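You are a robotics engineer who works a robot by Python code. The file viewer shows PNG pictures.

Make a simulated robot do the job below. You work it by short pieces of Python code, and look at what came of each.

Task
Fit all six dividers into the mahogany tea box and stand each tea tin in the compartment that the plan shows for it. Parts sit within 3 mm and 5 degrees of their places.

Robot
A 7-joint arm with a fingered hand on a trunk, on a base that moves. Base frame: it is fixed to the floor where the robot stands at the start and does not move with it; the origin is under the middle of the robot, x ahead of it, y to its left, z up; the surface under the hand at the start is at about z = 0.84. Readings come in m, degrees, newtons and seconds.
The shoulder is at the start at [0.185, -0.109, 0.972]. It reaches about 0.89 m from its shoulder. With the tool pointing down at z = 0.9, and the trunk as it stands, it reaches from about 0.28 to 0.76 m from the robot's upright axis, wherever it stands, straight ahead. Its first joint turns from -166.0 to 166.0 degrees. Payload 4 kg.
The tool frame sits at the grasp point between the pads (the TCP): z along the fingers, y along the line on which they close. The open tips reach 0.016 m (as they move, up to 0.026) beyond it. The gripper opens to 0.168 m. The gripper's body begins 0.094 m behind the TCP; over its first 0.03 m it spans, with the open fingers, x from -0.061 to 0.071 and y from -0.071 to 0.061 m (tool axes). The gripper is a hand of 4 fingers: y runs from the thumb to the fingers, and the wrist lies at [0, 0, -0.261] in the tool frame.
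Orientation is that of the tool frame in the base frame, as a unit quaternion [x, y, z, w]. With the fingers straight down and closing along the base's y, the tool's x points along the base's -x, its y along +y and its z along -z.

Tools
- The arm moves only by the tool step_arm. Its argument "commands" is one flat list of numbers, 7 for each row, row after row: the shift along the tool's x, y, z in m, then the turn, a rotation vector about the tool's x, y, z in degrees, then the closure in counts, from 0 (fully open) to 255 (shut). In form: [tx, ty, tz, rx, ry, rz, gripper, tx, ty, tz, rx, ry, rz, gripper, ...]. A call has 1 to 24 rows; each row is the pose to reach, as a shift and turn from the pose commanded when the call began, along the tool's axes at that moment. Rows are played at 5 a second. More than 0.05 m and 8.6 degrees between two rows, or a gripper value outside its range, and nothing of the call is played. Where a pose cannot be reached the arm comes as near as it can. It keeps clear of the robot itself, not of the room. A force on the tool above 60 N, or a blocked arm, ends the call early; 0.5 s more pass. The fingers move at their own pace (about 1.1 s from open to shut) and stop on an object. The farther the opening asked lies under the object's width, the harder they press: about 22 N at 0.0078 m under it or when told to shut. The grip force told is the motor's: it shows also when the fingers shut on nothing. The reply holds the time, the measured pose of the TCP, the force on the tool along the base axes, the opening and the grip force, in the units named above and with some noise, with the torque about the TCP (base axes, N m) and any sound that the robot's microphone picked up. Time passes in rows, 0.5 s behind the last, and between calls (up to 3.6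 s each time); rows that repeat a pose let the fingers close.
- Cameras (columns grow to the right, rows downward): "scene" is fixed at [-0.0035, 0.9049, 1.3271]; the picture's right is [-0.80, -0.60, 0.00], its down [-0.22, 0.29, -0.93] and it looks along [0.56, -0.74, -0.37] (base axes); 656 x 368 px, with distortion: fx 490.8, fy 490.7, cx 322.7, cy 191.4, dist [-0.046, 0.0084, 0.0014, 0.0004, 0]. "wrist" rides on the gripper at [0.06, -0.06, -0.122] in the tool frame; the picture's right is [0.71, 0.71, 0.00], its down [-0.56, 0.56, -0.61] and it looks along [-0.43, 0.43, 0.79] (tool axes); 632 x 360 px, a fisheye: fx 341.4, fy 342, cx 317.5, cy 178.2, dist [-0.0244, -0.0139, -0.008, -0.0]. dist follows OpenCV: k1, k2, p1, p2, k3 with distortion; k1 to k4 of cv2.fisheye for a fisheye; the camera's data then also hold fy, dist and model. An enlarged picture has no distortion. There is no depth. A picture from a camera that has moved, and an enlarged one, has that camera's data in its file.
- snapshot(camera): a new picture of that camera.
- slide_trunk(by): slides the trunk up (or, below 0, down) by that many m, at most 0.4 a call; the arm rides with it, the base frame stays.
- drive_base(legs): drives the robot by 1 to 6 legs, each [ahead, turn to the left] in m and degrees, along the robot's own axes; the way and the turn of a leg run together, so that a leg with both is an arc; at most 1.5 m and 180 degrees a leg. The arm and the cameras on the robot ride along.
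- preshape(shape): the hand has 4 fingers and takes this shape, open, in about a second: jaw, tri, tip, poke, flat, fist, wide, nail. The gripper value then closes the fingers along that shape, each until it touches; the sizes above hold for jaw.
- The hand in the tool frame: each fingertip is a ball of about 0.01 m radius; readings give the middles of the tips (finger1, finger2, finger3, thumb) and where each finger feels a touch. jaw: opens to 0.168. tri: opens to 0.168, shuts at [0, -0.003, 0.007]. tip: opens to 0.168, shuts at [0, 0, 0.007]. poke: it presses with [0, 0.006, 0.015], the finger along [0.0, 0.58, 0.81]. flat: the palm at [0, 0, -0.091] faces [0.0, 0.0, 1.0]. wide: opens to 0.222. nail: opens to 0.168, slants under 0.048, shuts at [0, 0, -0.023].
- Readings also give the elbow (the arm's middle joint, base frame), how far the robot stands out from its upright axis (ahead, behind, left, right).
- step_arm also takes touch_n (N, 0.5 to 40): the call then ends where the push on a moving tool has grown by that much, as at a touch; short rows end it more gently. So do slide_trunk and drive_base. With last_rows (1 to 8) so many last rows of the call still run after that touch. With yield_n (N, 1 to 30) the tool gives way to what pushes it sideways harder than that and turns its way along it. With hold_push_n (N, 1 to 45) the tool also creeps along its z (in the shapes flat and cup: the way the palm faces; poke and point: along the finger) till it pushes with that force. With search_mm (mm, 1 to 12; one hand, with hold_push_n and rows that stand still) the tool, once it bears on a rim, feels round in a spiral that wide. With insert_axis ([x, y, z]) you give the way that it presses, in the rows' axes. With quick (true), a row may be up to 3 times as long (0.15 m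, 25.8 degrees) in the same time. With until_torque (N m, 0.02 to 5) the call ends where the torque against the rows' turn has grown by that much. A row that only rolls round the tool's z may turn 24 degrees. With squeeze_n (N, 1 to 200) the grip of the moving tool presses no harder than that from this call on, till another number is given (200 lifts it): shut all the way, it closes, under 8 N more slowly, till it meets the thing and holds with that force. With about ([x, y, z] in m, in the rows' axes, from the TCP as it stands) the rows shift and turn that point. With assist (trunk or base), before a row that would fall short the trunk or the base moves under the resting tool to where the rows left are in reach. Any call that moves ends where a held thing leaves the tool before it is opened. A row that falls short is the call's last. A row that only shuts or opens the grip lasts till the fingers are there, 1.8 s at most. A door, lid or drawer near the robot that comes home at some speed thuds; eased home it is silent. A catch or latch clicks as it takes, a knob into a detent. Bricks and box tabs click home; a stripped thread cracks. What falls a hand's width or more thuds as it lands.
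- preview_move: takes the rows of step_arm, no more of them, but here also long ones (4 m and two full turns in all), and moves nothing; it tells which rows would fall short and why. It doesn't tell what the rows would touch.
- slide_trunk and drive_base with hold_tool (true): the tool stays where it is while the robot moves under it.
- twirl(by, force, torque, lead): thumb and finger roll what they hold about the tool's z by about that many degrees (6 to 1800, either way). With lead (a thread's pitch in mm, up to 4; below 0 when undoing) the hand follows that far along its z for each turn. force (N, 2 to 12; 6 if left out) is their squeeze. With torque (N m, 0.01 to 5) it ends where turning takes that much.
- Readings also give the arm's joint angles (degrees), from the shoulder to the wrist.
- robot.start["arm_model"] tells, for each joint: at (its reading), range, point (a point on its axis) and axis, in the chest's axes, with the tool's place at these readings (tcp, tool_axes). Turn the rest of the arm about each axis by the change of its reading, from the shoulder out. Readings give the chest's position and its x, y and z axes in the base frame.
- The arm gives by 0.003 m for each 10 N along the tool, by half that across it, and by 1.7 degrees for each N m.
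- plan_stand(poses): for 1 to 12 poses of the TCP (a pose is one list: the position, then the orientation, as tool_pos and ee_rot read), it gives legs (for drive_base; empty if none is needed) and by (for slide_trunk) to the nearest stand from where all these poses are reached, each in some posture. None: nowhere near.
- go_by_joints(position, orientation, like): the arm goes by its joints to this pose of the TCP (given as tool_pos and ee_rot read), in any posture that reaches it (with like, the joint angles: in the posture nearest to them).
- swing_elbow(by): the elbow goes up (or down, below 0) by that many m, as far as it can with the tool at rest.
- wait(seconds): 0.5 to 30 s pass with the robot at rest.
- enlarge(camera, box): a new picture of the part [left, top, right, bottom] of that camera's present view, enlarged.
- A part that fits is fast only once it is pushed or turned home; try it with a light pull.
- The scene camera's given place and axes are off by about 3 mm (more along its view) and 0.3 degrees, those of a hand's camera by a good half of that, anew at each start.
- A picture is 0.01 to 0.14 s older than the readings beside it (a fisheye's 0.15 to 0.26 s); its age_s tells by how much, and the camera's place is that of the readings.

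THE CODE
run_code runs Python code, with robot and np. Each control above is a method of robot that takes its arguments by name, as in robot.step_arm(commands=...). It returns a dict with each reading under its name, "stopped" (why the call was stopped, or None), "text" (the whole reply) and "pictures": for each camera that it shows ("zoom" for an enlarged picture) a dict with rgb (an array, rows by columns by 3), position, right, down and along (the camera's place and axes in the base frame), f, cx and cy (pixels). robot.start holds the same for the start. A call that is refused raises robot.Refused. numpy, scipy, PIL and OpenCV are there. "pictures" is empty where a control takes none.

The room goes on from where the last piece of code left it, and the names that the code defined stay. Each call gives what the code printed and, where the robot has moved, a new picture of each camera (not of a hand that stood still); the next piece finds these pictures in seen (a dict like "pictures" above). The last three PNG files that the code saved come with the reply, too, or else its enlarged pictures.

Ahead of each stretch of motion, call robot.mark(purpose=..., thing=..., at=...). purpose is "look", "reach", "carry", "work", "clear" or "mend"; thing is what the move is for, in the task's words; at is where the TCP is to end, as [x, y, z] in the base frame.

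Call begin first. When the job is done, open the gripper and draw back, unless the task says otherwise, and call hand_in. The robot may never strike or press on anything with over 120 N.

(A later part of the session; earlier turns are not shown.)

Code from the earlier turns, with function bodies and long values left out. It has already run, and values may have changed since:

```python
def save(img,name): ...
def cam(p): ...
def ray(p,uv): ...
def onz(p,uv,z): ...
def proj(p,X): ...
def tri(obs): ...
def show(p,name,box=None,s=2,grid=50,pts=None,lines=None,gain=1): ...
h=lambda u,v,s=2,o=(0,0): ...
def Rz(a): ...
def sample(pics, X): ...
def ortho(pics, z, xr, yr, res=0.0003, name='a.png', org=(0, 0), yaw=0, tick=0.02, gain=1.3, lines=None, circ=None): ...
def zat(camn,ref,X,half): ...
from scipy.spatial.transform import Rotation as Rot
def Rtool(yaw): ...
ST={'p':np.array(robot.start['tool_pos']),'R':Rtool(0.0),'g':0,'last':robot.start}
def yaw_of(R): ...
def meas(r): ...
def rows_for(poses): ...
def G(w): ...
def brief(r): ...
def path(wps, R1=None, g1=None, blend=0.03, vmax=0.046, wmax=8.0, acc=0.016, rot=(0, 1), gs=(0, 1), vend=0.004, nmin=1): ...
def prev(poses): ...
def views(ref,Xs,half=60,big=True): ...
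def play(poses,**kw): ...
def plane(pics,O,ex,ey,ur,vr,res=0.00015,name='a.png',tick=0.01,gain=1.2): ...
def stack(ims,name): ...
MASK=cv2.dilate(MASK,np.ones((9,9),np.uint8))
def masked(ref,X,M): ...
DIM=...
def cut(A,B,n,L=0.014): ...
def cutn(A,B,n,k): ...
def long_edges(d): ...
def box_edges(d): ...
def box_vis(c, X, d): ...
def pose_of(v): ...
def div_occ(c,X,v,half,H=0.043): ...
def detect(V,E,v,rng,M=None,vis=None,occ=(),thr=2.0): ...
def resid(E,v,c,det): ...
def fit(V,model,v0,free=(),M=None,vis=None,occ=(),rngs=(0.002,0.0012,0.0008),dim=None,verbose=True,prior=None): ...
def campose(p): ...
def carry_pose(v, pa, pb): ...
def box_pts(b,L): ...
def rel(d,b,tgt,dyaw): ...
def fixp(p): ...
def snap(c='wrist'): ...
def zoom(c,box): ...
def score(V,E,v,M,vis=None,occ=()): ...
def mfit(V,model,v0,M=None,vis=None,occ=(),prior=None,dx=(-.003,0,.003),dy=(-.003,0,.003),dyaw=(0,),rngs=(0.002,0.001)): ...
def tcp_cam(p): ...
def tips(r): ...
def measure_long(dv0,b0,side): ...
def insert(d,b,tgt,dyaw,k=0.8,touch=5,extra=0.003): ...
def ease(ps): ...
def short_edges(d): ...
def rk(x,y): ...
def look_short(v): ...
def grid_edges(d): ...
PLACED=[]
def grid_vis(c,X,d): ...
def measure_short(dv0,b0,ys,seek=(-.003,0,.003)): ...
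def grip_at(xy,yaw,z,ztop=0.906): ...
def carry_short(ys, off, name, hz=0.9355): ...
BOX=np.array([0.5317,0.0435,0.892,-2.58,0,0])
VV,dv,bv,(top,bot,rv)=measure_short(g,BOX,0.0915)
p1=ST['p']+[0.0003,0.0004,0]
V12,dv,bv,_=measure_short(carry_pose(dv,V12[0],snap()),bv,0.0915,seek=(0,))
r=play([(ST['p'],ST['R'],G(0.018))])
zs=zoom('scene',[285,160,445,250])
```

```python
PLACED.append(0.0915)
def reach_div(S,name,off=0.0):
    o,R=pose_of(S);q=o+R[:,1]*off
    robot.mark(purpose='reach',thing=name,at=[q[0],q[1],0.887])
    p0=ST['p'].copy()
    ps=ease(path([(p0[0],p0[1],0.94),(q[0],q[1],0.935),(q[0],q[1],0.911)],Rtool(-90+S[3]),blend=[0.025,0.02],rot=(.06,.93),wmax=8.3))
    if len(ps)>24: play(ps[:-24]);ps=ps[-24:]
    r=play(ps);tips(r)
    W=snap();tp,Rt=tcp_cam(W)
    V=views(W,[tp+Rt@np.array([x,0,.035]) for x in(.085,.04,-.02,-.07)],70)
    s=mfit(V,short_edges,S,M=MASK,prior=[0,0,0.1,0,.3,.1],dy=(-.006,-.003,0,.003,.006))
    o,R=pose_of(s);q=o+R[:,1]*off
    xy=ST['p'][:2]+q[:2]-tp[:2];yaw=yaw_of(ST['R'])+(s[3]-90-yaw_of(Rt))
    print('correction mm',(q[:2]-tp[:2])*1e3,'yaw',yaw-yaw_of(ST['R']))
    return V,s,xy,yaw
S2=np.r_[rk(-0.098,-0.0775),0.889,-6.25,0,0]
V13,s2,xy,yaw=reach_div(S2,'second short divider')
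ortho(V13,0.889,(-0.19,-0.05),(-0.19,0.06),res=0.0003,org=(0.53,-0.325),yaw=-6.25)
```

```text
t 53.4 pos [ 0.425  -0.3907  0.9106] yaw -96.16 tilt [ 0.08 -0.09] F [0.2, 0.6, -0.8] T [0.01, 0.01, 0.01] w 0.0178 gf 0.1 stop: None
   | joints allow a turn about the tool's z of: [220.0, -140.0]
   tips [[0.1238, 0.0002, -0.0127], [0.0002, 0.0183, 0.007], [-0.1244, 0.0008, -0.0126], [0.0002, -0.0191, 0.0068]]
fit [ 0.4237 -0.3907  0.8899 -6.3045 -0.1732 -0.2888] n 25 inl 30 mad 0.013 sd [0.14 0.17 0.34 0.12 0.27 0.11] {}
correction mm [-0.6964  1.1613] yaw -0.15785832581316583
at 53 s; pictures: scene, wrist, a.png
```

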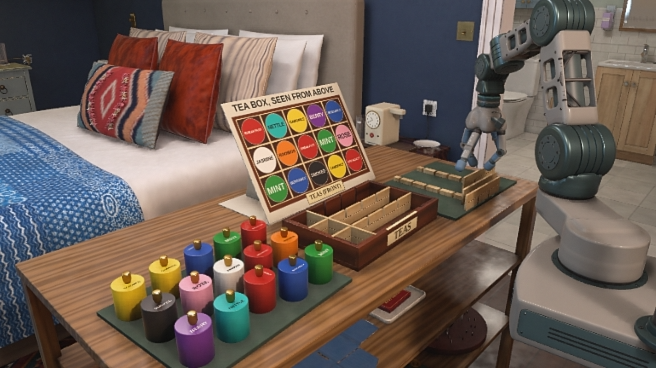

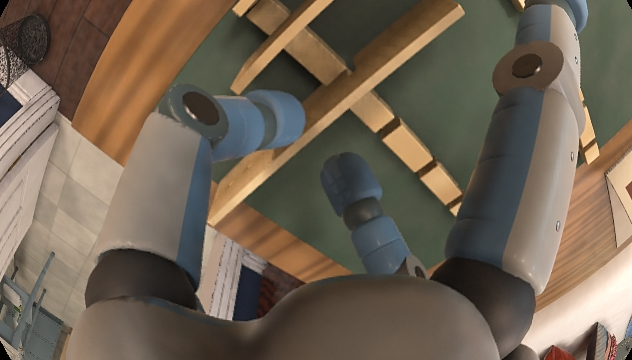

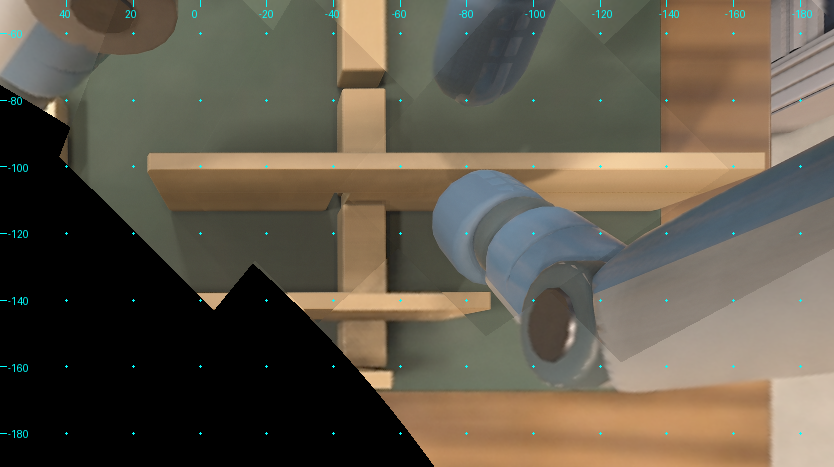

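```python
def down_to(xy,yaw,z,ztop=0.906):
    Rg=Rtool(yaw);zs=list(np.linspace(ztop,z+0.001,int(np.ceil((ztop-z-0.001)/0.005))+1))+[z]
    r=play([(list(xy)+[q],Rg,ST['g']) for q in zs],touch_n=3)
    assert ST['p'][2]<z+0.003
down_to(xy,yaw,0.886)
r=play([(ST['p'],ST['R'],G(0.001))],squeeze_n=200);tips(r)
```

```text
t 54.9 pos [ 0.4242 -0.3898  0.8868] yaw -96.16 tilt [ 0.08 -0.09] F [0.2, -0.1, 0.7] T [-0.03, 0.01, 0.01] w 0.0178 gf 0.0 stop: None
   | joints allow a turn about the tool's z of: [220.0, -140.0]
t 56.0 pos [ 0.4242 -0.3896  0.8868] yaw -96.16 tilt [ 0.08 -0.09] F [-0.2, 0.6, 0.2] T [0.02, -0.01, 0.02] w 0.0011 gf 22.1 stop: None
   | mean force: [0.16, -0.03, 0.13]
   | touch: [-, [0.0, 0.0036, 0.0058], -, [-0.0004, -0.0008, 0.0063]]
   | joints allow a turn about the tool's z of: [220.0, -140.0]
   tips [[0.1223, 0.0005, -0.0099], [0.0003, 0.01, 0.0052], [-0.1219, 0.0009, -0.0099], [-0.0001, -0.0082, 0.006]]
at 56 s; pictures: scene, wrist
```

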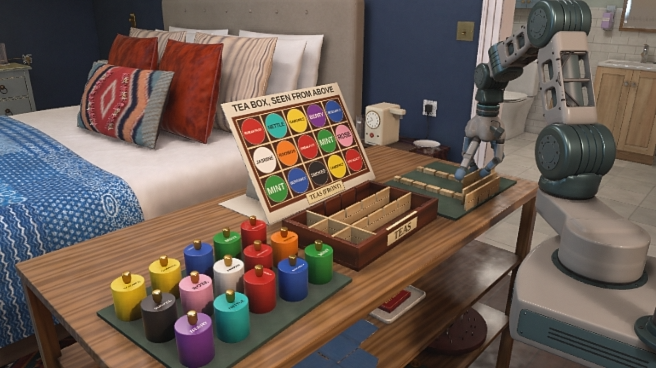

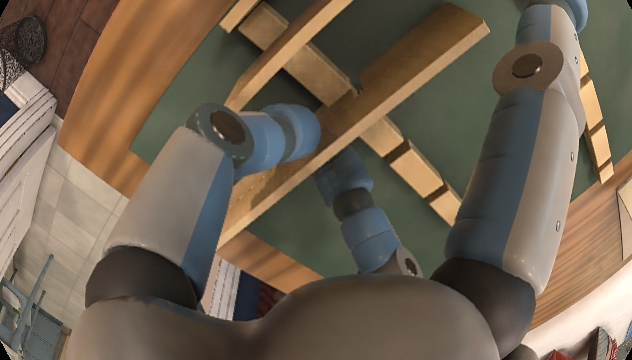

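```python
def insert(d,b,tgt,dyaw,k=0.85,touch=5,extra=0.003):
    o,R=pose_of(d);ob,Rb=pose_of(b);top,bot,rv=rel(d,b,tgt,dyaw)
    Rt=Rb@Rz(dyaw);D=Rot.from_rotvec(Rt@(-rv*[k,k,1]),degrees=True).as_matrix()
    B=o-R[:,2]*DIM['H'];Bt=B-Rb@np.r_[bot[:2],0]
    tp=tcp_cam(VV[0])[0];p1=ST['p']+(Bt+D@(tp-B)-tp);R1=D@ST['R']
    print('shift',(p1-ST['p'])*1e3)
    g=bot[2];tot=top[2]+extra
    ds=[0.15*g,0.45*g,0.75*g,g+0.001,g+0.004];ds+=list(np.linspace(ds[-1],tot,int(np.ceil((tot-ds[-1])/0.005))+1)[1:])
    ps=[(p1-[0,0,x],R1,ST['g']) for x in ds]
    r=play(ps,touch_n=touch);print('went down',p1[2]-ST['p'][2],'of',top[2]);return r
g=carry_short(0.0305,0.0,'second short divider',hz=0.936)
VV,dv,bv,(top,bot,rv)=measure_short(g,BOX,0.0305)
ortho(VV,bv[2],(-0.12,0.12),(-0.14,0.18),res=0.0004,org=bv[:2],yaw=bv[3])
```

```text
19 rows
t 60.3 pos [0.5327 0.0742 0.9354] yaw -2.75 tilt [-0.11  0.23] F [0.3, -0.8, 0.5] T [-0.01, 0.02, 0.02] w 0.0014 gf 22.2 stop: None
   | touch: [[0.093, 0.0001, -0.0034], [-0.0011, 0.0043, 0.0064], [-0.0935, -0.0005, -0.003], [0.0, -0.0009, 0.0053]]
   | joints allow a turn about the tool's z of: [250.0, -110.0]
   tips [[0.1026, 0.0001, 0.0026], [0.0003, 0.01, 0.0052], [-0.1035, 0.0004, 0.0018], [-0.0001, -0.0082, 0.006]]
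fit [ 0.5321  0.0744  0.9394 87.1186  0.4011  1.977 ] n 28 inl 27 mad 0.012 sd [0.21 0.17 0.35 0.19 0.36 0.11] {}
fit [ 0.5312  0.0432  0.8902 -2.8086 -0.1642  0.1639] n 84 inl 67 mad 0.081 sd [0.05 0.08 0.08 0.03 0.04 0.05] {}
in box frame, mm: top [-0.8   0.48 49.31] bottom [-0.97 -0.84  7.33] pitch,roll,yaw [ 0.24  1.81 -0.08]
at 60 s; pictures: scene, wrist, a.png
```

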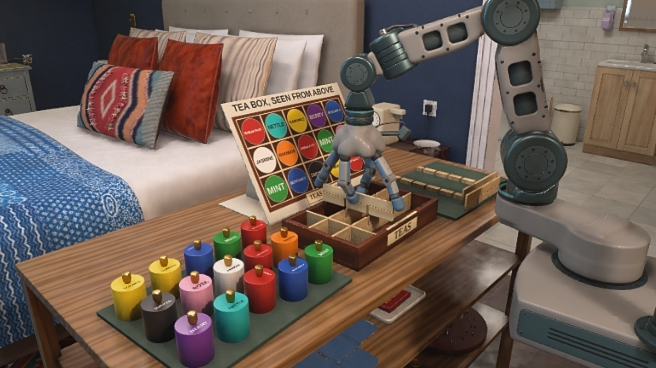

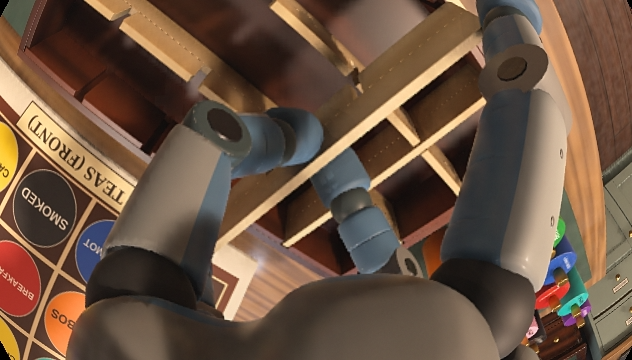

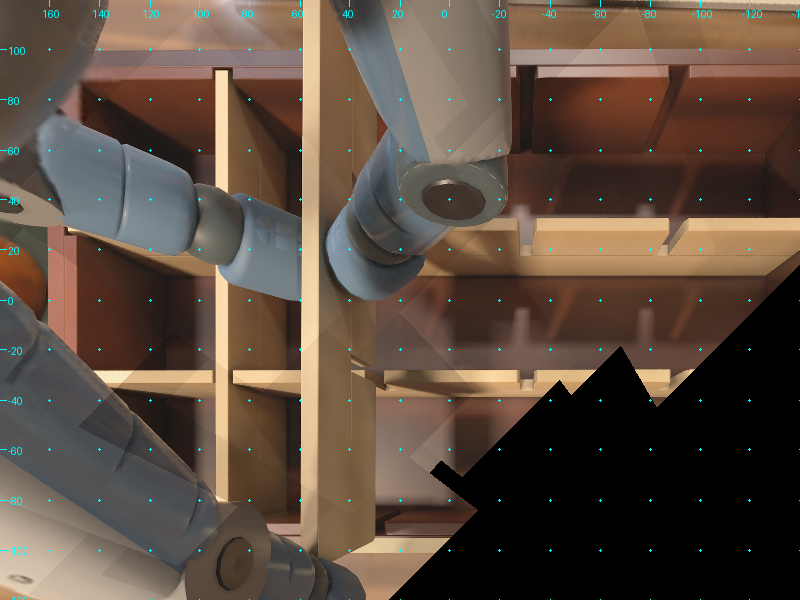

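```python
def finish_short(name,top):
    z0=ST['p'][2]
    r=insert(dv,bv,(0,YS),90,touch=5,extra=-0.0145)
    left=top[2]-(z0-ST['p'][2]);print('left',left)
    assert left<0.019
    robot.mark(purpose='clear',thing=name,at=list(ST['p']))
    r=play([(ST['p'],ST['R'],G(0.018))]);tips(r)
    zs=zoom('scene',[285,160,445,250]);show(zs,'a.png',s=1.5,grid=0,gain=1.3)
YS=0.0305;finish_short('second short divider',top)
```

```text
in box frame, mm: top [-0.8   0.48 49.31] bottom [-0.97 -0.84  7.33] pitch,roll,yaw [ 0.24  1.81 -0.08]
shift [ 0.833  -0.2076 -0.0153]
t 62.7 pos [0.5331 0.0724 0.9015] yaw -2.52 tilt [ 1.6  -0.26] F [0.3, -0.7, 2.9] T [0.0, 0.18, 0.05] w 0.0016 gf 21.8 stop: None
   | touch: [[0.0955, 0.0001, 0.0014], [-0.0003, 0.0034, 0.0055], [-0.094, -0.0003, -0.0019], [0.0003, -0.0021, 0.0055]]
   | joints allow a turn about the tool's z of: [250.0, -110.0]
went down 0.034811170127805435 of 0.04931117012780542
left 0.014484654692933835
t 63.9 pos [0.5324 0.0727 0.9015] yaw -2.51 tilt [ 1.59 -0.49] F [0.1, -0.5, -0.3] T [-0.02, -0.04, 0.01] w 0.0199 gf 0.2 stop: None
   | mean force: [0.02, -0.48, 0.85]
   | joints allow a turn about the tool's z of: [250.0, -110.0]
   tips [[0.1229, 0.0003, -0.0118], [-0.0006, 0.0175, 0.0064], [-0.1212, 0.0006, -0.0095], [-0.0004, -0.0185, 0.0065]]
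at 64 s; pictures: scene, wrist, a.png
```

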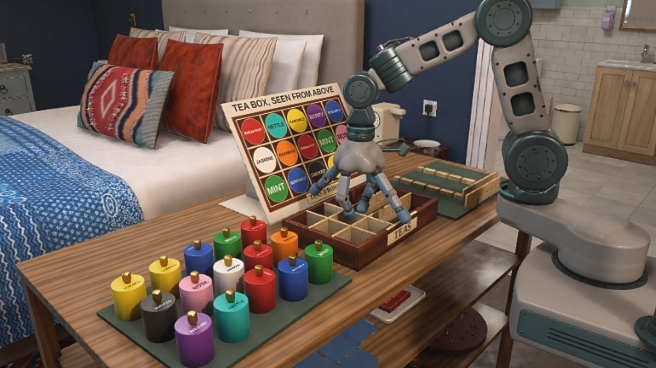

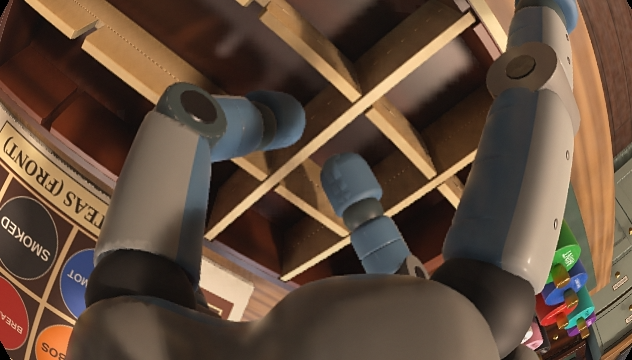

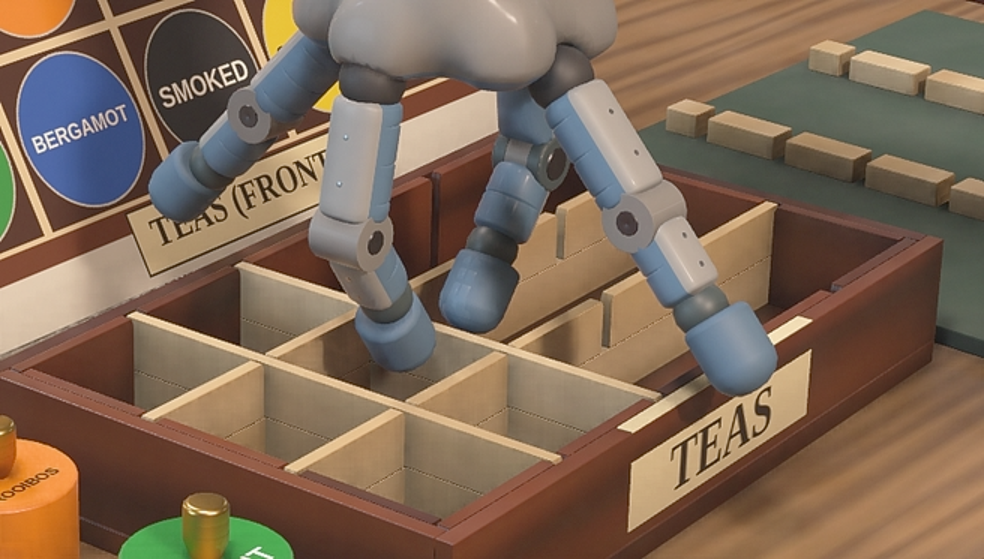

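```python
PLACED.append(0.0305)
q=rk(-0.140,-0.075);q2=rk(-0.140,-0.160)
prev([((*q,0.886),Rtool(-96.25),ST['g']),((*q2,0.886),Rtool(-96.25),ST['g'])])
robot.mark(purpose='reach',thing='third short divider',at=[q[0],q[1],0.886])
p0=ST['p'].copy()
ps=ease(path([(p0[0],p0[1],0.94),(q[0],q[1],0.935),(q[0],q[1],0.911)],Rtool(-96.25),blend=[0.025,0.02],rot=(.06,.93),wmax=8.3))
r=play(ps);tips(r)
W=snap();tp,Rt=tcp_cam(W);print(tp,Rz(6.25)@(tp-[0.53,-0.325,0]),yaw_of(Rt))
V14=views(W,[tp+Rt@np.array([x,y,.025]) for x,y in((.1,0),(.06,-.01),(.02,-.01),(-.02,0))],70)
ortho(V14,0.8895,(-0.185,-0.1),(-0.12,0.06),res=0.00018,org=(0.53,-0.325),yaw=-6.25,tick=0.01)
```

```text
2 every row is in reach
fingertips at the last pose, as now bent (base frame): [[0.387, -0.346, 0.898], [0.391, -0.47, 0.88], [0.36, -0.59, 0.896], [0.354, -0.466, 0.88]]
t 67.7 pos [ 0.3819 -0.3836  0.9099] yaw -96.16 tilt [0.17 0.15] F [0.1, -1.0, -0.5] T [0.02, -0.01, 0.01] w 0.0199 gf 0.1 stop: None
   | joints allow a turn about the tool's z of: [230.0, -140.0]
   tips [[0.1238, 0.0007, -0.013], [-0.0003, 0.0176, 0.0072], [-0.1234, -0.0003, -0.0116], [-0.0004, -0.0185, 0.0065]]
[ 0.3827 -0.3843  0.9111] [-0.14   -0.075   0.9111] -96.23868722906339
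at 68 s; pictures: scene, wrist, a.png
```

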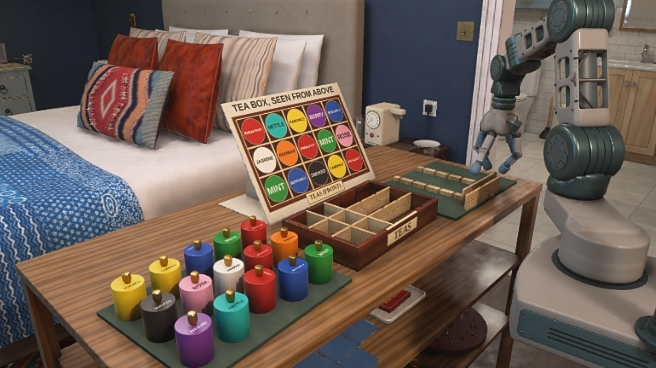

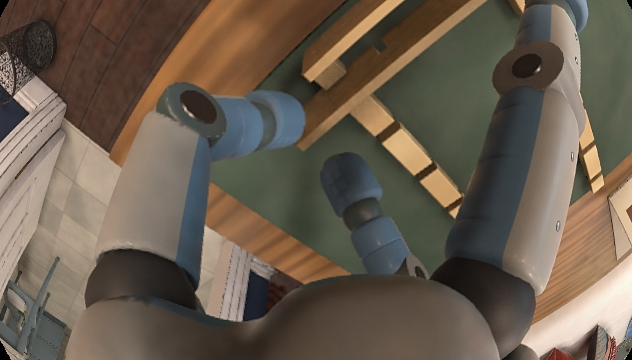

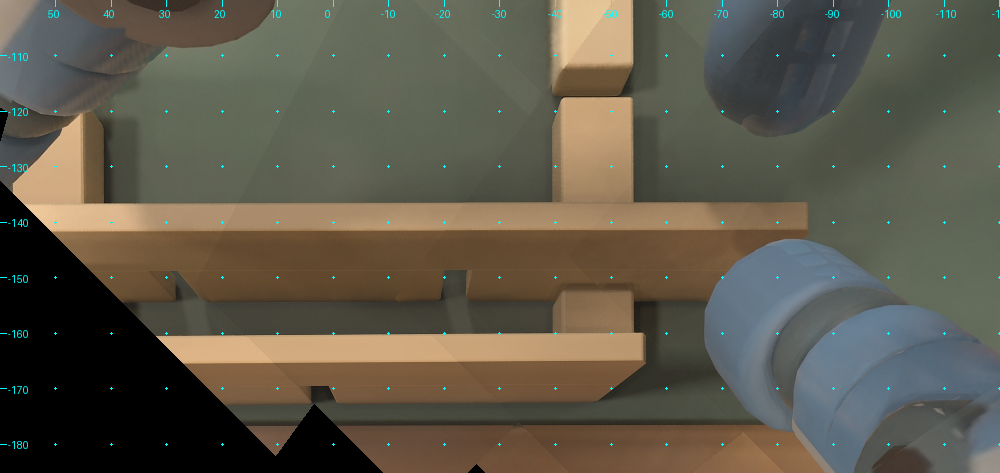

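```python
q=rk(-0.1391,-0.0765);q2=rk(-0.1391,-0.1615)
down_to(q,-96.2,0.8872)
r=play([(ST['p'],ST['R'],255)]);tips(r)
assert r['grip_force']>10
robot.mark(purpose='work',thing='third short divider',at=[q2[0],q2[1],0.8877])
r=play(path([(q2[0],q2[1],0.8877)],vmax=0.016,acc=0.006));tips(r)
zs=zoom('scene',[440,140,540,215]);show(zs,'a.png',s=1.5,grid=0,gain=1.2)
```

```text
t 69.3 pos [ 0.384  -0.3856  0.8876] yaw -96.16 tilt [0.17 0.15] F [-0.3, 0.2, 0.9] T [-0.02, 0.01, 0.02] w 0.0199 gf 0.0 stop: None
   | joints allow a turn about the tool's z of: [230.0, -140.0]
t 70.8 pos [ 0.384  -0.3854  0.8881] yaw -96.32 tilt [0.49 0.14] F [0.2, 0.1, 1.4] T [0.34, -0.05, 0.01] w 0.0031 gf 21.8 stop: None
   | mean force: [0.14, -0.02, 0.45]
   | touch: [[0.1206, 0.0003, -0.0008], [0.0002, 0.002, 0.0062], -, [-0.0003, -0.0029, 0.0055]]
   | joints allow a turn about the tool's z of: [230.0, -140.0]
   tips [[0.1206, 0.0003, -0.0089], [-0.0006, 0.0082, 0.0058], [-0.1146, -0.0005, -0.0046], [0.0008, -0.0095, 0.0055]]
t 72.7 pos [ 0.3737 -0.4688  0.8887] yaw -96.00 tilt [ 1.13 -0.06] F [0.0, 2.0, 3.2] T [0.58, -0.07, 0.0] w 0.0031 gf 22.0 stop: None
   | touch: [[0.1174, -0.0001, -0.0002], [-0.0005, 0.0021, 0.0056], -, [0.0004, -0.0027, 0.005]]
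   | joints allow a turn about the tool's z of: [230.0, -130.0]
   tips [[0.1163, 0.0004, -0.0066], [-0.0006, 0.0082, 0.0058], [-0.0988, -0.0006, 0.0044], [0.0008, -0.0095, 0.0055]]
at 73 s; pictures: scene, wrist, a.png
```

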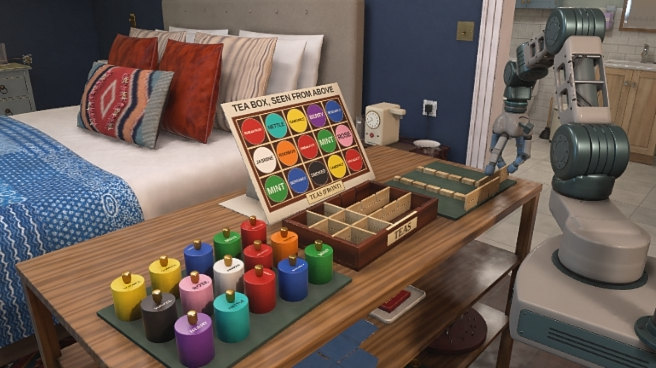

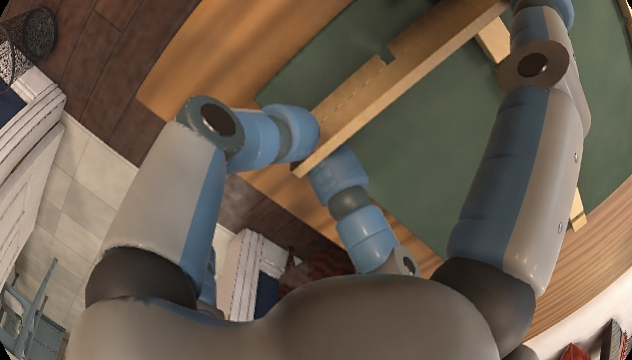

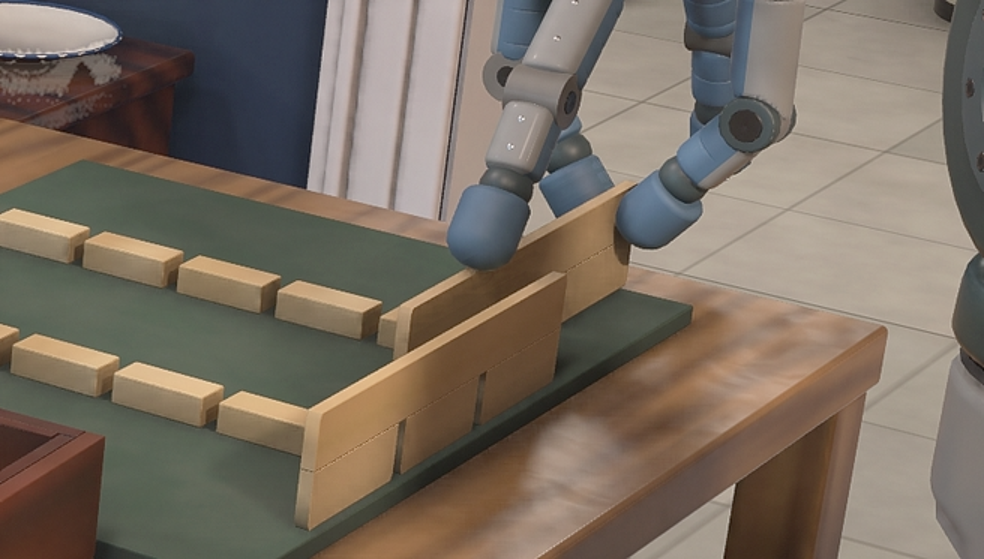

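```python
q=rk(-0.1391,-0.0785)
robot.mark(purpose='reach',thing='third short divider',at=[q[0],q[1],0.886])
r=play([(ST['p'],ST['R'],G(0.018))]);tips(r)
r=play(ease(path([(*rk(-0.1391,-0.09),0.8885),(q[0],q[1],0.8862)],vmax=0.025,acc=0.01,blend=0.01)));tips(r)
W=snap();tp,Rt=tcp_cam(W);print(tp,Rz(6.25)@(tp-[0.53,-0.325,0]),yaw_of(Rt))
V15=views(W,[tp+Rt@np.array([x,y,.012]) for x,y in((.085,0),(.04,-.01),(-.02,-.01),(-.07,0))],70)
s3=mfit(V15,short_edges,np.r_[q,0.8895,-6.25,0,0],M=MASK,prior=[0,0,0.1,0,.3,.1])
print(Rt.T@(s3[:3]-tp))
ortho(V15,0.8895,(-0.185,-0.1),(-0.18,0.04),res=0.00022,org=(0.53,-0.325),yaw=-6.25,tick=0.01)
```

```text
t 74.0 pos [ 0.3744 -0.4695  0.8878] yaw -96.16 tilt [0.33 0.14] F [-0.8, -0.2, 0.3] T [0.0, 0.02, 0.02] w 0.019 gf 0.1 stop: None
   | mean force: [-0.26, 0.34, 1.47]
   | joints allow a turn about the tool's z of: [230.0, -130.0]
   tips [[0.1243, 0.0, -0.0125], [0.0006, 0.0173, 0.0074], [-0.123, 0.0005, -0.0125], [0.0001, -0.0178, 0.006]]
t 75.6 pos [ 0.3835 -0.3871  0.8862] yaw -96.16 tilt [0.17 0.15] F [0.2, 0.4, 0.2] T [0.04, 0.03, 0.0] w 0.0166 gf 0.1 stop: None
   | joints allow a turn about the tool's z of: [230.0, -140.0]
   tips [[0.1243, 0.0, -0.0125], [0.0006, 0.0173, 0.0074], [-0.1244, 0.0, -0.0118], [0.0, -0.0187, 0.0071]]
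[ 0.3841 -0.387   0.8872] [-0.1383 -0.0776  0.8872] -96.23185852047637
fit [ 0.3831 -0.3869  0.8902 -6.5384 -0.1118 -0.1062] n 28 inl 32 mad 0.013 sd [0.18 0.2  0.39 0.15 0.29 0.12] {}
[ 0.     -0.001  -0.0029]
at 76 s; pictures: scene, wrist, a.png
```

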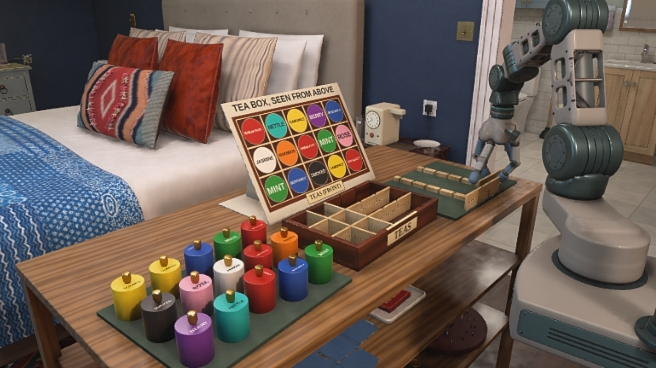

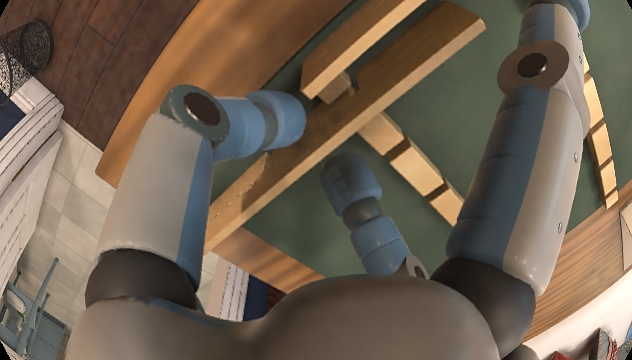

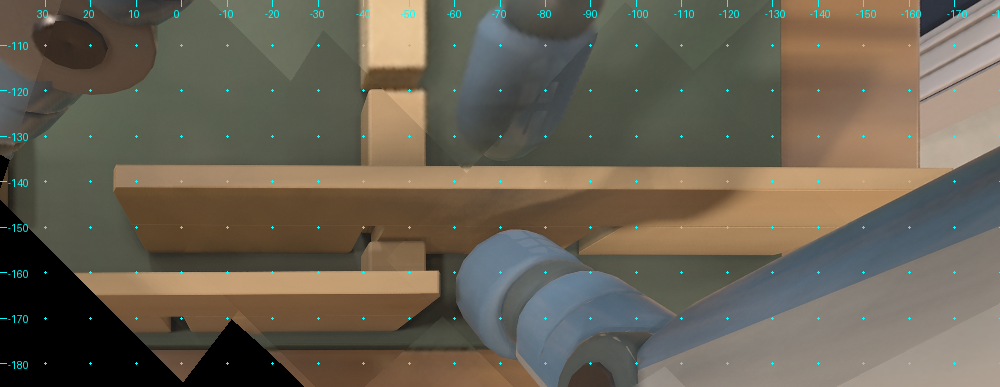

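```python
r=play([(ST['p'],ST['R'],255)]);tips(r)
assert r['grip_force']>10
g=carry_short(-0.0305,0.0,'third short divider',hz=0.936)
VV,dv,bv,(top,bot,rv)=measure_short(g,BOX,-0.0305)
ortho(VV,bv[2],(-0.12,0.12),(-0.18,0.14),res=0.0004,org=bv[:2],yaw=bv[3])
```

```text
t 77.1 pos [ 0.3831 -0.3873  0.8861] yaw -96.16 tilt [0.17 0.15] F [-0.1, -0.5, -0.1] T [0.0, -0.01, 0.01] w 0.0014 gf 21.7 stop: None
   | mean force: [-0.19, 0.16, 0.15]
   | touch: [-, [0.0003, 0.0041, 0.0056], -, [0.0, -0.001, 0.006]]
   | joints allow a turn about the tool's z of: [230.0, -140.0]
   tips [[0.112, 0.0, -0.0038], [0.0006, 0.0101, 0.0061], [-0.1121, -0.0001, -0.0029], [0.0002, -0.0061, 0.0058]]
19 rows
t 81.2 pos [0.5287 0.0131 0.9377] yaw -2.86 tilt [-0.11  0.12] F [0.7, 0.0, -0.6] T [0.03, 0.01, 0.03] w 0.0013 gf 22.5 stop: None
   | touch: [[0.0921, -0.0049, -0.0016], [-0.002, 0.0035, 0.0059], -, [0.0006, -0.0006, 0.0059]]
   | joints allow a turn about the tool's z of: [260.0, -100.0]
   tips [[0.0998, 0.0006, 0.0048], [0.0006, 0.0101, 0.0061], [-0.0985, 0.0002, 0.0049], [0.0003, -0.0077, 0.0061]]
code20:109: RuntimeWarning: invalid value encountered in sqrt
  try: sd=np.sqrt(np.diag(np.linalg.inv(s.jac.T@s.jac)))*0.1
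fit [ 0.5247  0.0117  0.9357 86.7493 -2.3148  2.8975] n 4 inl 4 mad 0.000 sd [        nan         nan 67925909.88         nan         nan         nan] {}
fit [ 0.5305  0.0427  0.89   -2.6452 -0.167   0.2322] n 57 inl 44 mad 0.048 sd [0.04 0.05 0.09 0.03 0.04 0.05] {}
in box frame, mm: top [-4.54 -0.89 45.67] bottom [-2.7  -2.91  3.76] pitch,roll,yaw [-2.53  2.74 -0.61]
at 81 s; pictures: scene, wrist, a.png
```

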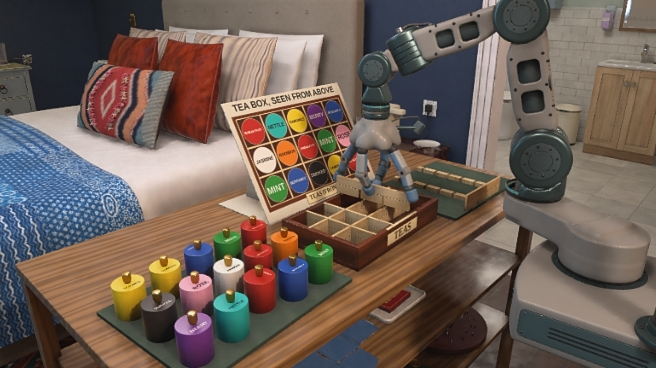

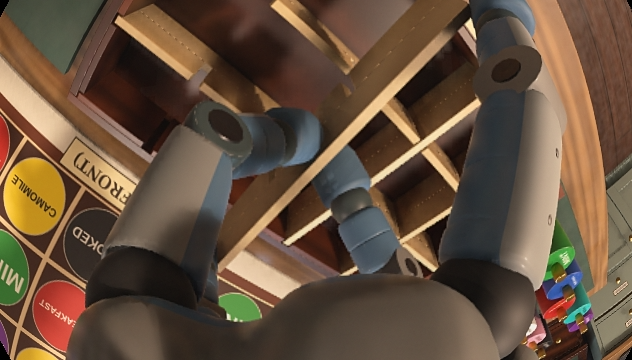

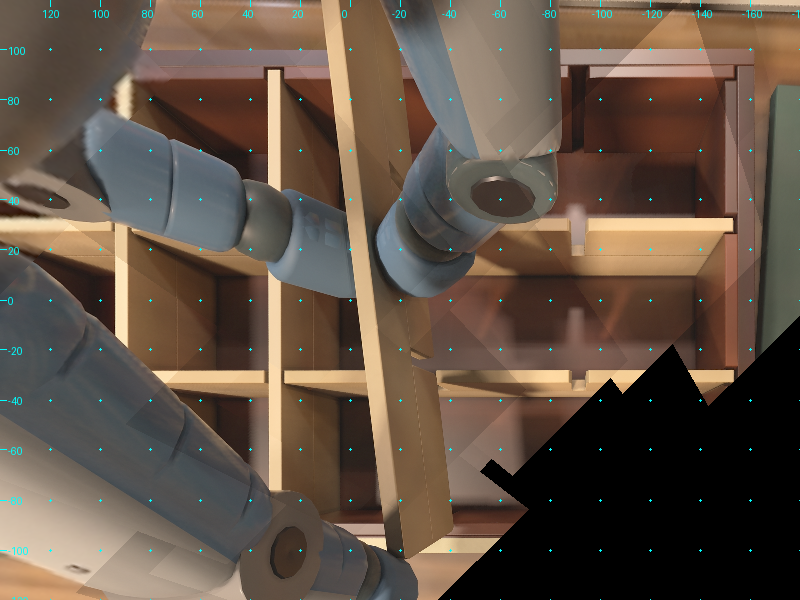

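```python
g2=list(g);g2[3]=g[3]+7
def fit_held(V,g2): return mfit(V,short_edges,g2,M=MASK,dx=(-.002,0,.002),dy=(-.003,0,.003),dyaw=(-2,0,2),rngs=(0.003,0.002,0.001))
dv=fit_held(VV,g2);rel(dv,bv,(0,-0.0305),90)
r=robot.wait(seconds=1.0);brief(r);tips(r)
VV,dv,bv,(top,bot,rv)=measure_short(dv,BOX,-0.0305)
dv=fit_held(VV,dv);rel(dv,bv,(0,-0.0305),90)
o,R=pose_of(dv)
stack([ortho(VV,dv[2],(-0.03,0.03),(-0.11,0.11),res=0.00018,org=dv[:2],yaw=dv[3],name=None,tick=0.01),plane(VV,o-R[:,0]*0.0025,-R[:,1],R[:,2],(-0.11,0.11),(-0.05,0.012),res=0.00018,name=None)],'a.png')
zs=zoom('scene',[310,150,440,225]);show(zs,'b.png',s=1.5,grid=0,gain=1.3)
```

```text
fit [ 0.5293  0.0138  0.9409 93.1848 -1.9905  3.0234] n 32 inl 32 mad 0.014 sd [0.18 0.14 0.3  0.15 0.34 0.1 ] {}
in box frame, mm: top [-0.09  1.35 50.84] bottom [ 1.76 -0.59  8.92] pitch,roll,yaw [-2.38  2.76  5.82]
t 82.2 pos [0.5288 0.0131 0.9379] yaw -2.86 tilt [0. 0.] F [0.2, 0.7, -0.3] T [0.0, 0.0, 0.0] w 0.0013 gf 22.1 stop: None
   | mean force: [0.3, -0.06, -0.21]
   | touch: [[0.0916, -0.005, -0.0011], [-0.0011, 0.0043, 0.0065], -, [0.0008, -0.0005, 0.006]]
   tips [[0.0998, 0.0006, 0.0048], [0.0006, 0.0101, 0.0061], [-0.0985, 0.0002, 0.0049], [0.0003, -0.0077, 0.0061]]
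fit [ 0.5294  0.0137  0.9411 93.189  -2.0368  3.0115] n 33 inl 33 mad 0.014 sd [0.16 0.14 0.29 0.12 0.28 0.1 ] {}
fit [ 0.5305  0.0426  0.891  -2.6172 -0.1588  0.2297] n 54 inl 42 mad 0.038 sd [0.04 0.05 0.08 0.03 0.04 0.05] {}
in box frame, mm: top [-0.    1.39 50.  ] bottom [ 1.87 -0.53  8.08] pitch,roll,yaw [-2.43  2.76  5.8 ]
fit [ 0.5294  0.0137  0.9411 93.189  -2.0368  3.0115] n 33 inl 33 mad 0.014 sd [0.16 0.14 0.29 0.12 0.28 0.1 ] {}
in box frame, mm: top [-0.    1.39 50.  ] bottom [ 1.87 -0.53  8.08] pitch,roll,yaw [-2.43  2.76  5.8 ]
at 82 s; pictures: scene, wrist, a.png, b.png
```

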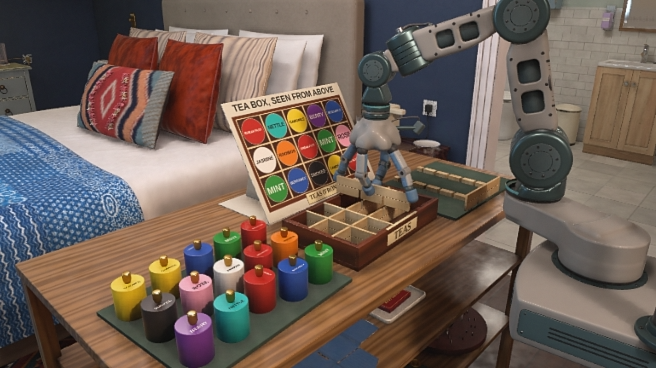

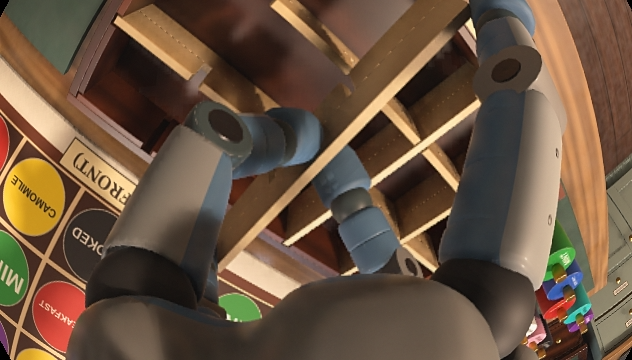

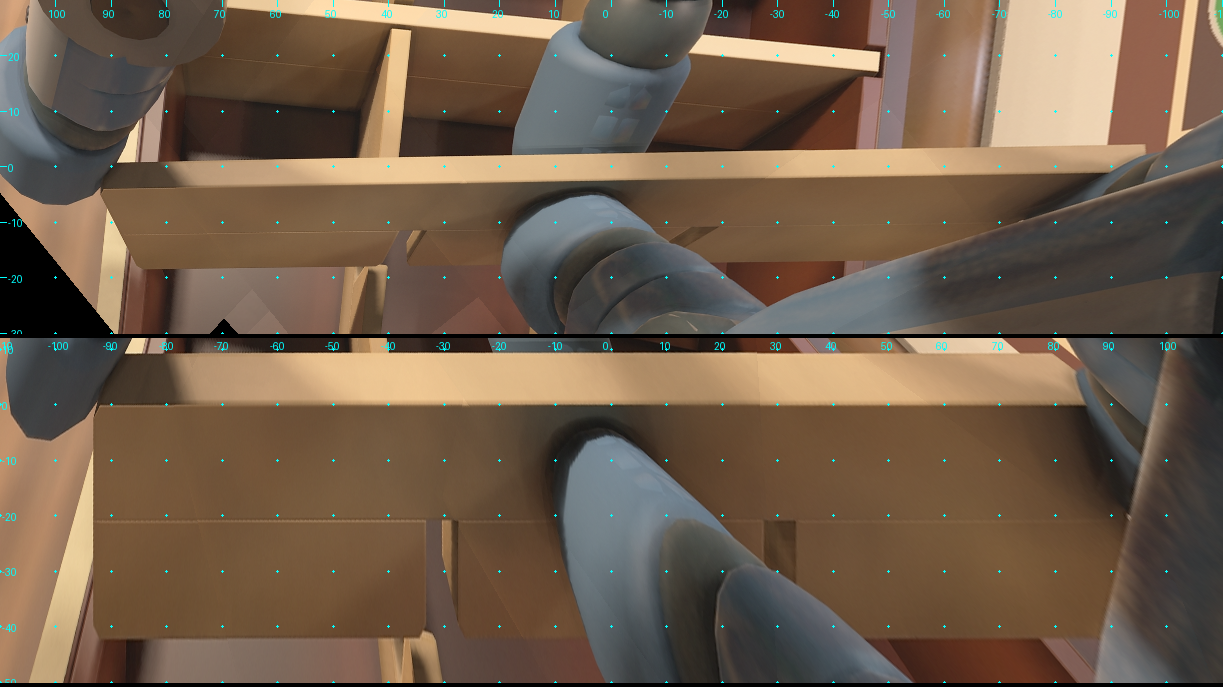

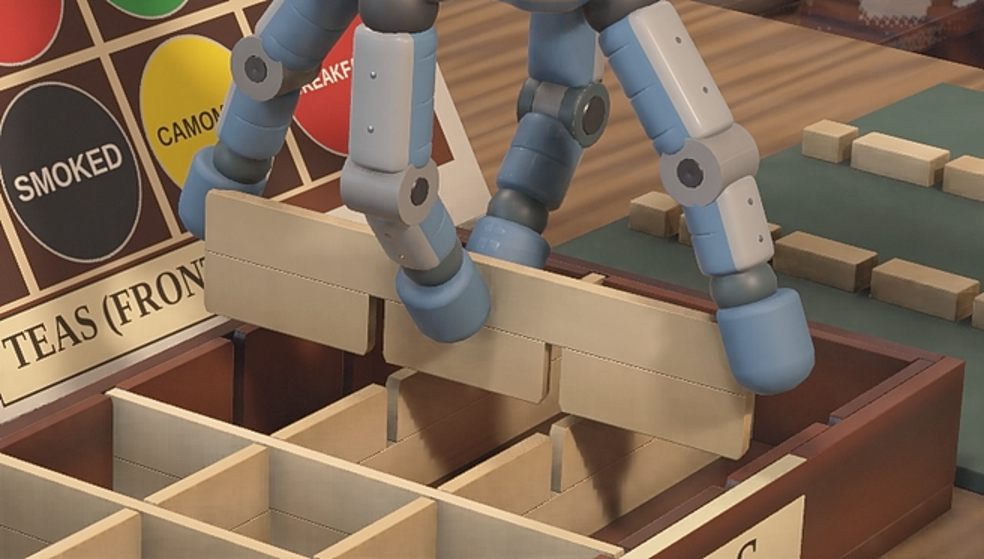

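```python
def align(d,b,tgt,dyaw,sink,k=1.0):
    o,R=pose_of(d);ob,Rb=pose_of(b);top,bot,rv=rel(d,b,tgt,dyaw)
    Rt=Rb@Rz(dyaw);D=Rot.from_rotvec(Rt@(-rv*[k,k,1]),degrees=True).as_matrix()
    B=o-R[:,2]*DIM['H'];Bt=B-Rb@np.r_[bot[:2],0]
    tp=tcp_cam(VV[0])[0];p1=ST['p']+(Bt+D@(tp-B)-tp)-[0,0,sink];R1=D@ST['R']
    rvv=Rot.from_matrix(D).as_rotvec()
    ps=[(ST['p']+(p1-ST['p'])*f,Rot.from_rotvec(rvv*f).as_matrix()@ST['R'],ST['g']) for f in(0.35,0.8,0.98,1)]
    return play(ps)
r=align(dv,bv,(0,-0.0305),90,0.003);tips(r)
VV,dv,bv,(top,bot,rv)=measure_short(carry_pose(dv,VV[0],snap()),BOX,-0.0305,seek=(0,))
zs=zoom('scene',[310,150,440,225]);show(zs,'b.png',s=1.5,grid=0,gain=1.3)
```

```text
in box frame, mm: top [-0.    1.39 50.  ] bottom [ 1.87 -0.53  8.08] pitch,roll,yaw [-2.43  2.76  5.8 ]
t 83.5 pos [0.529  0.0118 0.9332] yaw -8.32 tilt [3.02 2.08] F [-0.7, 0.0, 0.1] T [-0.01, -0.02, -0.02] w 0.0014 gf 22.3 stop: None
   | touch: [[0.092, -0.0067, -0.0006], [-0.0006, 0.0046, 0.0058], -, [0.001, -0.0028, 0.0062]]
   | joints allow a turn about the tool's z of: [260.0, -110.0]
   tips [[0.0988, 0.0003, 0.0041], [0.0006, 0.0101, 0.0061], [-0.0985, 0.0002, 0.0049], [0.0003, -0.0077, 0.0061]]
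fit [ 0.5281  0.0124  0.9376 88.1049  0.0376 -1.6128] n 35 inl 35 mad 0.015 sd [0.15 0.14 0.29 0.12 0.26 0.09] {}
fit [ 0.5301  0.0422  0.8912 -2.5382 -0.1046  0.3696] n 72 inl 55 mad 0.056 sd [0.04 0.05 0.09 0.02 0.05 0.05] {}
in box frame, mm: top [-0.98  0.55 46.32] bottom [-0.75  1.8   4.34] pitch,roll,yaw [-0.32 -1.72  0.65]
at 84 s; pictures: scene, wrist, b.png
```

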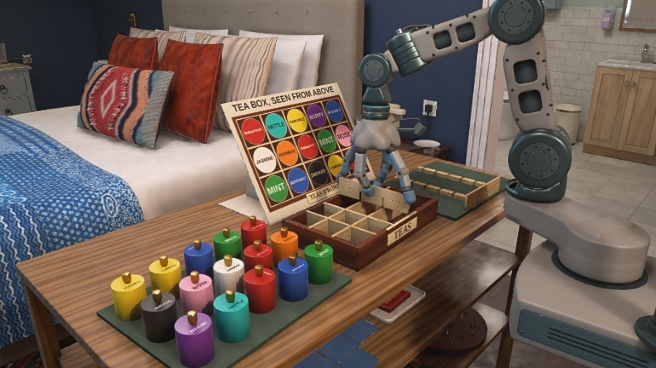

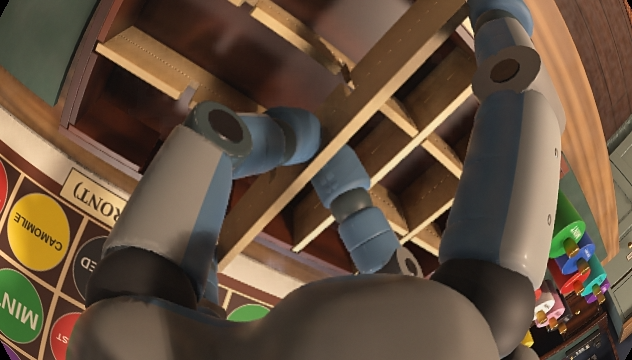

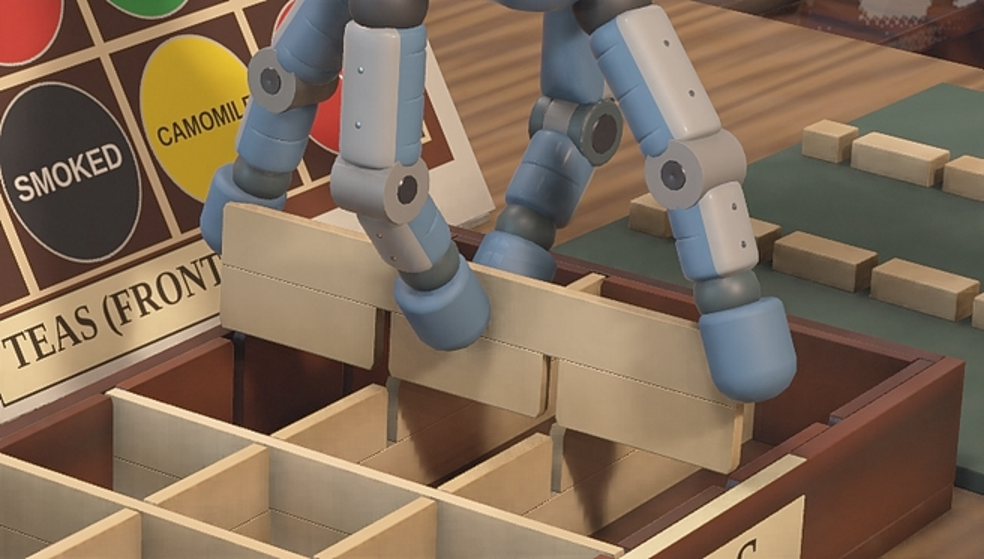

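```python
z0=ST['p'][2]
r=insert(dv,bv,(0,-0.0305),90,k=0.7,touch=5,extra=-0.016);tips(r)
print('left',top[2]-(z0-ST['p'][2]))
VV,dv,bv,(top,bot,rv)=measure_short(carry_pose(dv,VV[0],snap()),BOX,-0.0305,seek=(0,))
zs=zoom('scene',[310,150,440,225]);show(zs,'b.png',s=1.5,grid=0,gain=1.3)
```

```text
in box frame, mm: top [-0.98  0.55 46.32] bottom [-0.75  1.8   4.34] pitch,roll,yaw [-0.32 -1.72  0.65]
shift [ 0.8267 -1.0625  0.0365]
t 85.7 pos [0.528  0.0103 0.9181] yaw -8.98 tilt [1.78 2.16] F [-3.6, 0.6, 0.6] T [0.04, -0.06, -0.07] w 0.0014 gf 22.6 stop: stopped in row 8: the force on the tool changed by as much as was asked; the commanded pose now lies on the row's line, as far along as the tool got
   | touch: [-, [-0.001, 0.0035, 0.0057], [-0.088, 0.0092, -0.0168], [0.0011, -0.0024, 0.0057]]
   | joints allow a turn about the tool's z of: [260.0, -110.0]
   | stopped in row 8: the force on the tool changed by as much as was asked; the commanded pose now lies on the row's line, as far along as the tool got
went down 0.01495031805513325 of 0.04632385103715953
   tips [[0.0984, 0.0002, 0.0049], [0.0006, 0.0101, 0.0061], [-0.0985, 0.0002, 0.0049], [0.0003, -0.0077, 0.0061]]
left 0.03141005432258737
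fit [ 0.53    0.0095  0.9318 91.1153  5.7263 -0.0601] n 22 inl 13 mad 0.041 sd [0.27 0.43 0.9  0.17 0.49 0.23] {}
fit [ 0.5315  0.0426  0.892  -2.6745 -0.1073  0.1641] n 52 inl 43 mad 0.049 sd [0.05 0.06 0.09 0.02 0.06 0.05] {}
in box frame, mm: top [ 0.01 -2.72 39.78] bottom [-4.06 -2.88 -2.02] pitch,roll,yaw [5.56 0.03 3.79]
at 86 s; pictures: scene, wrist, b.png
```

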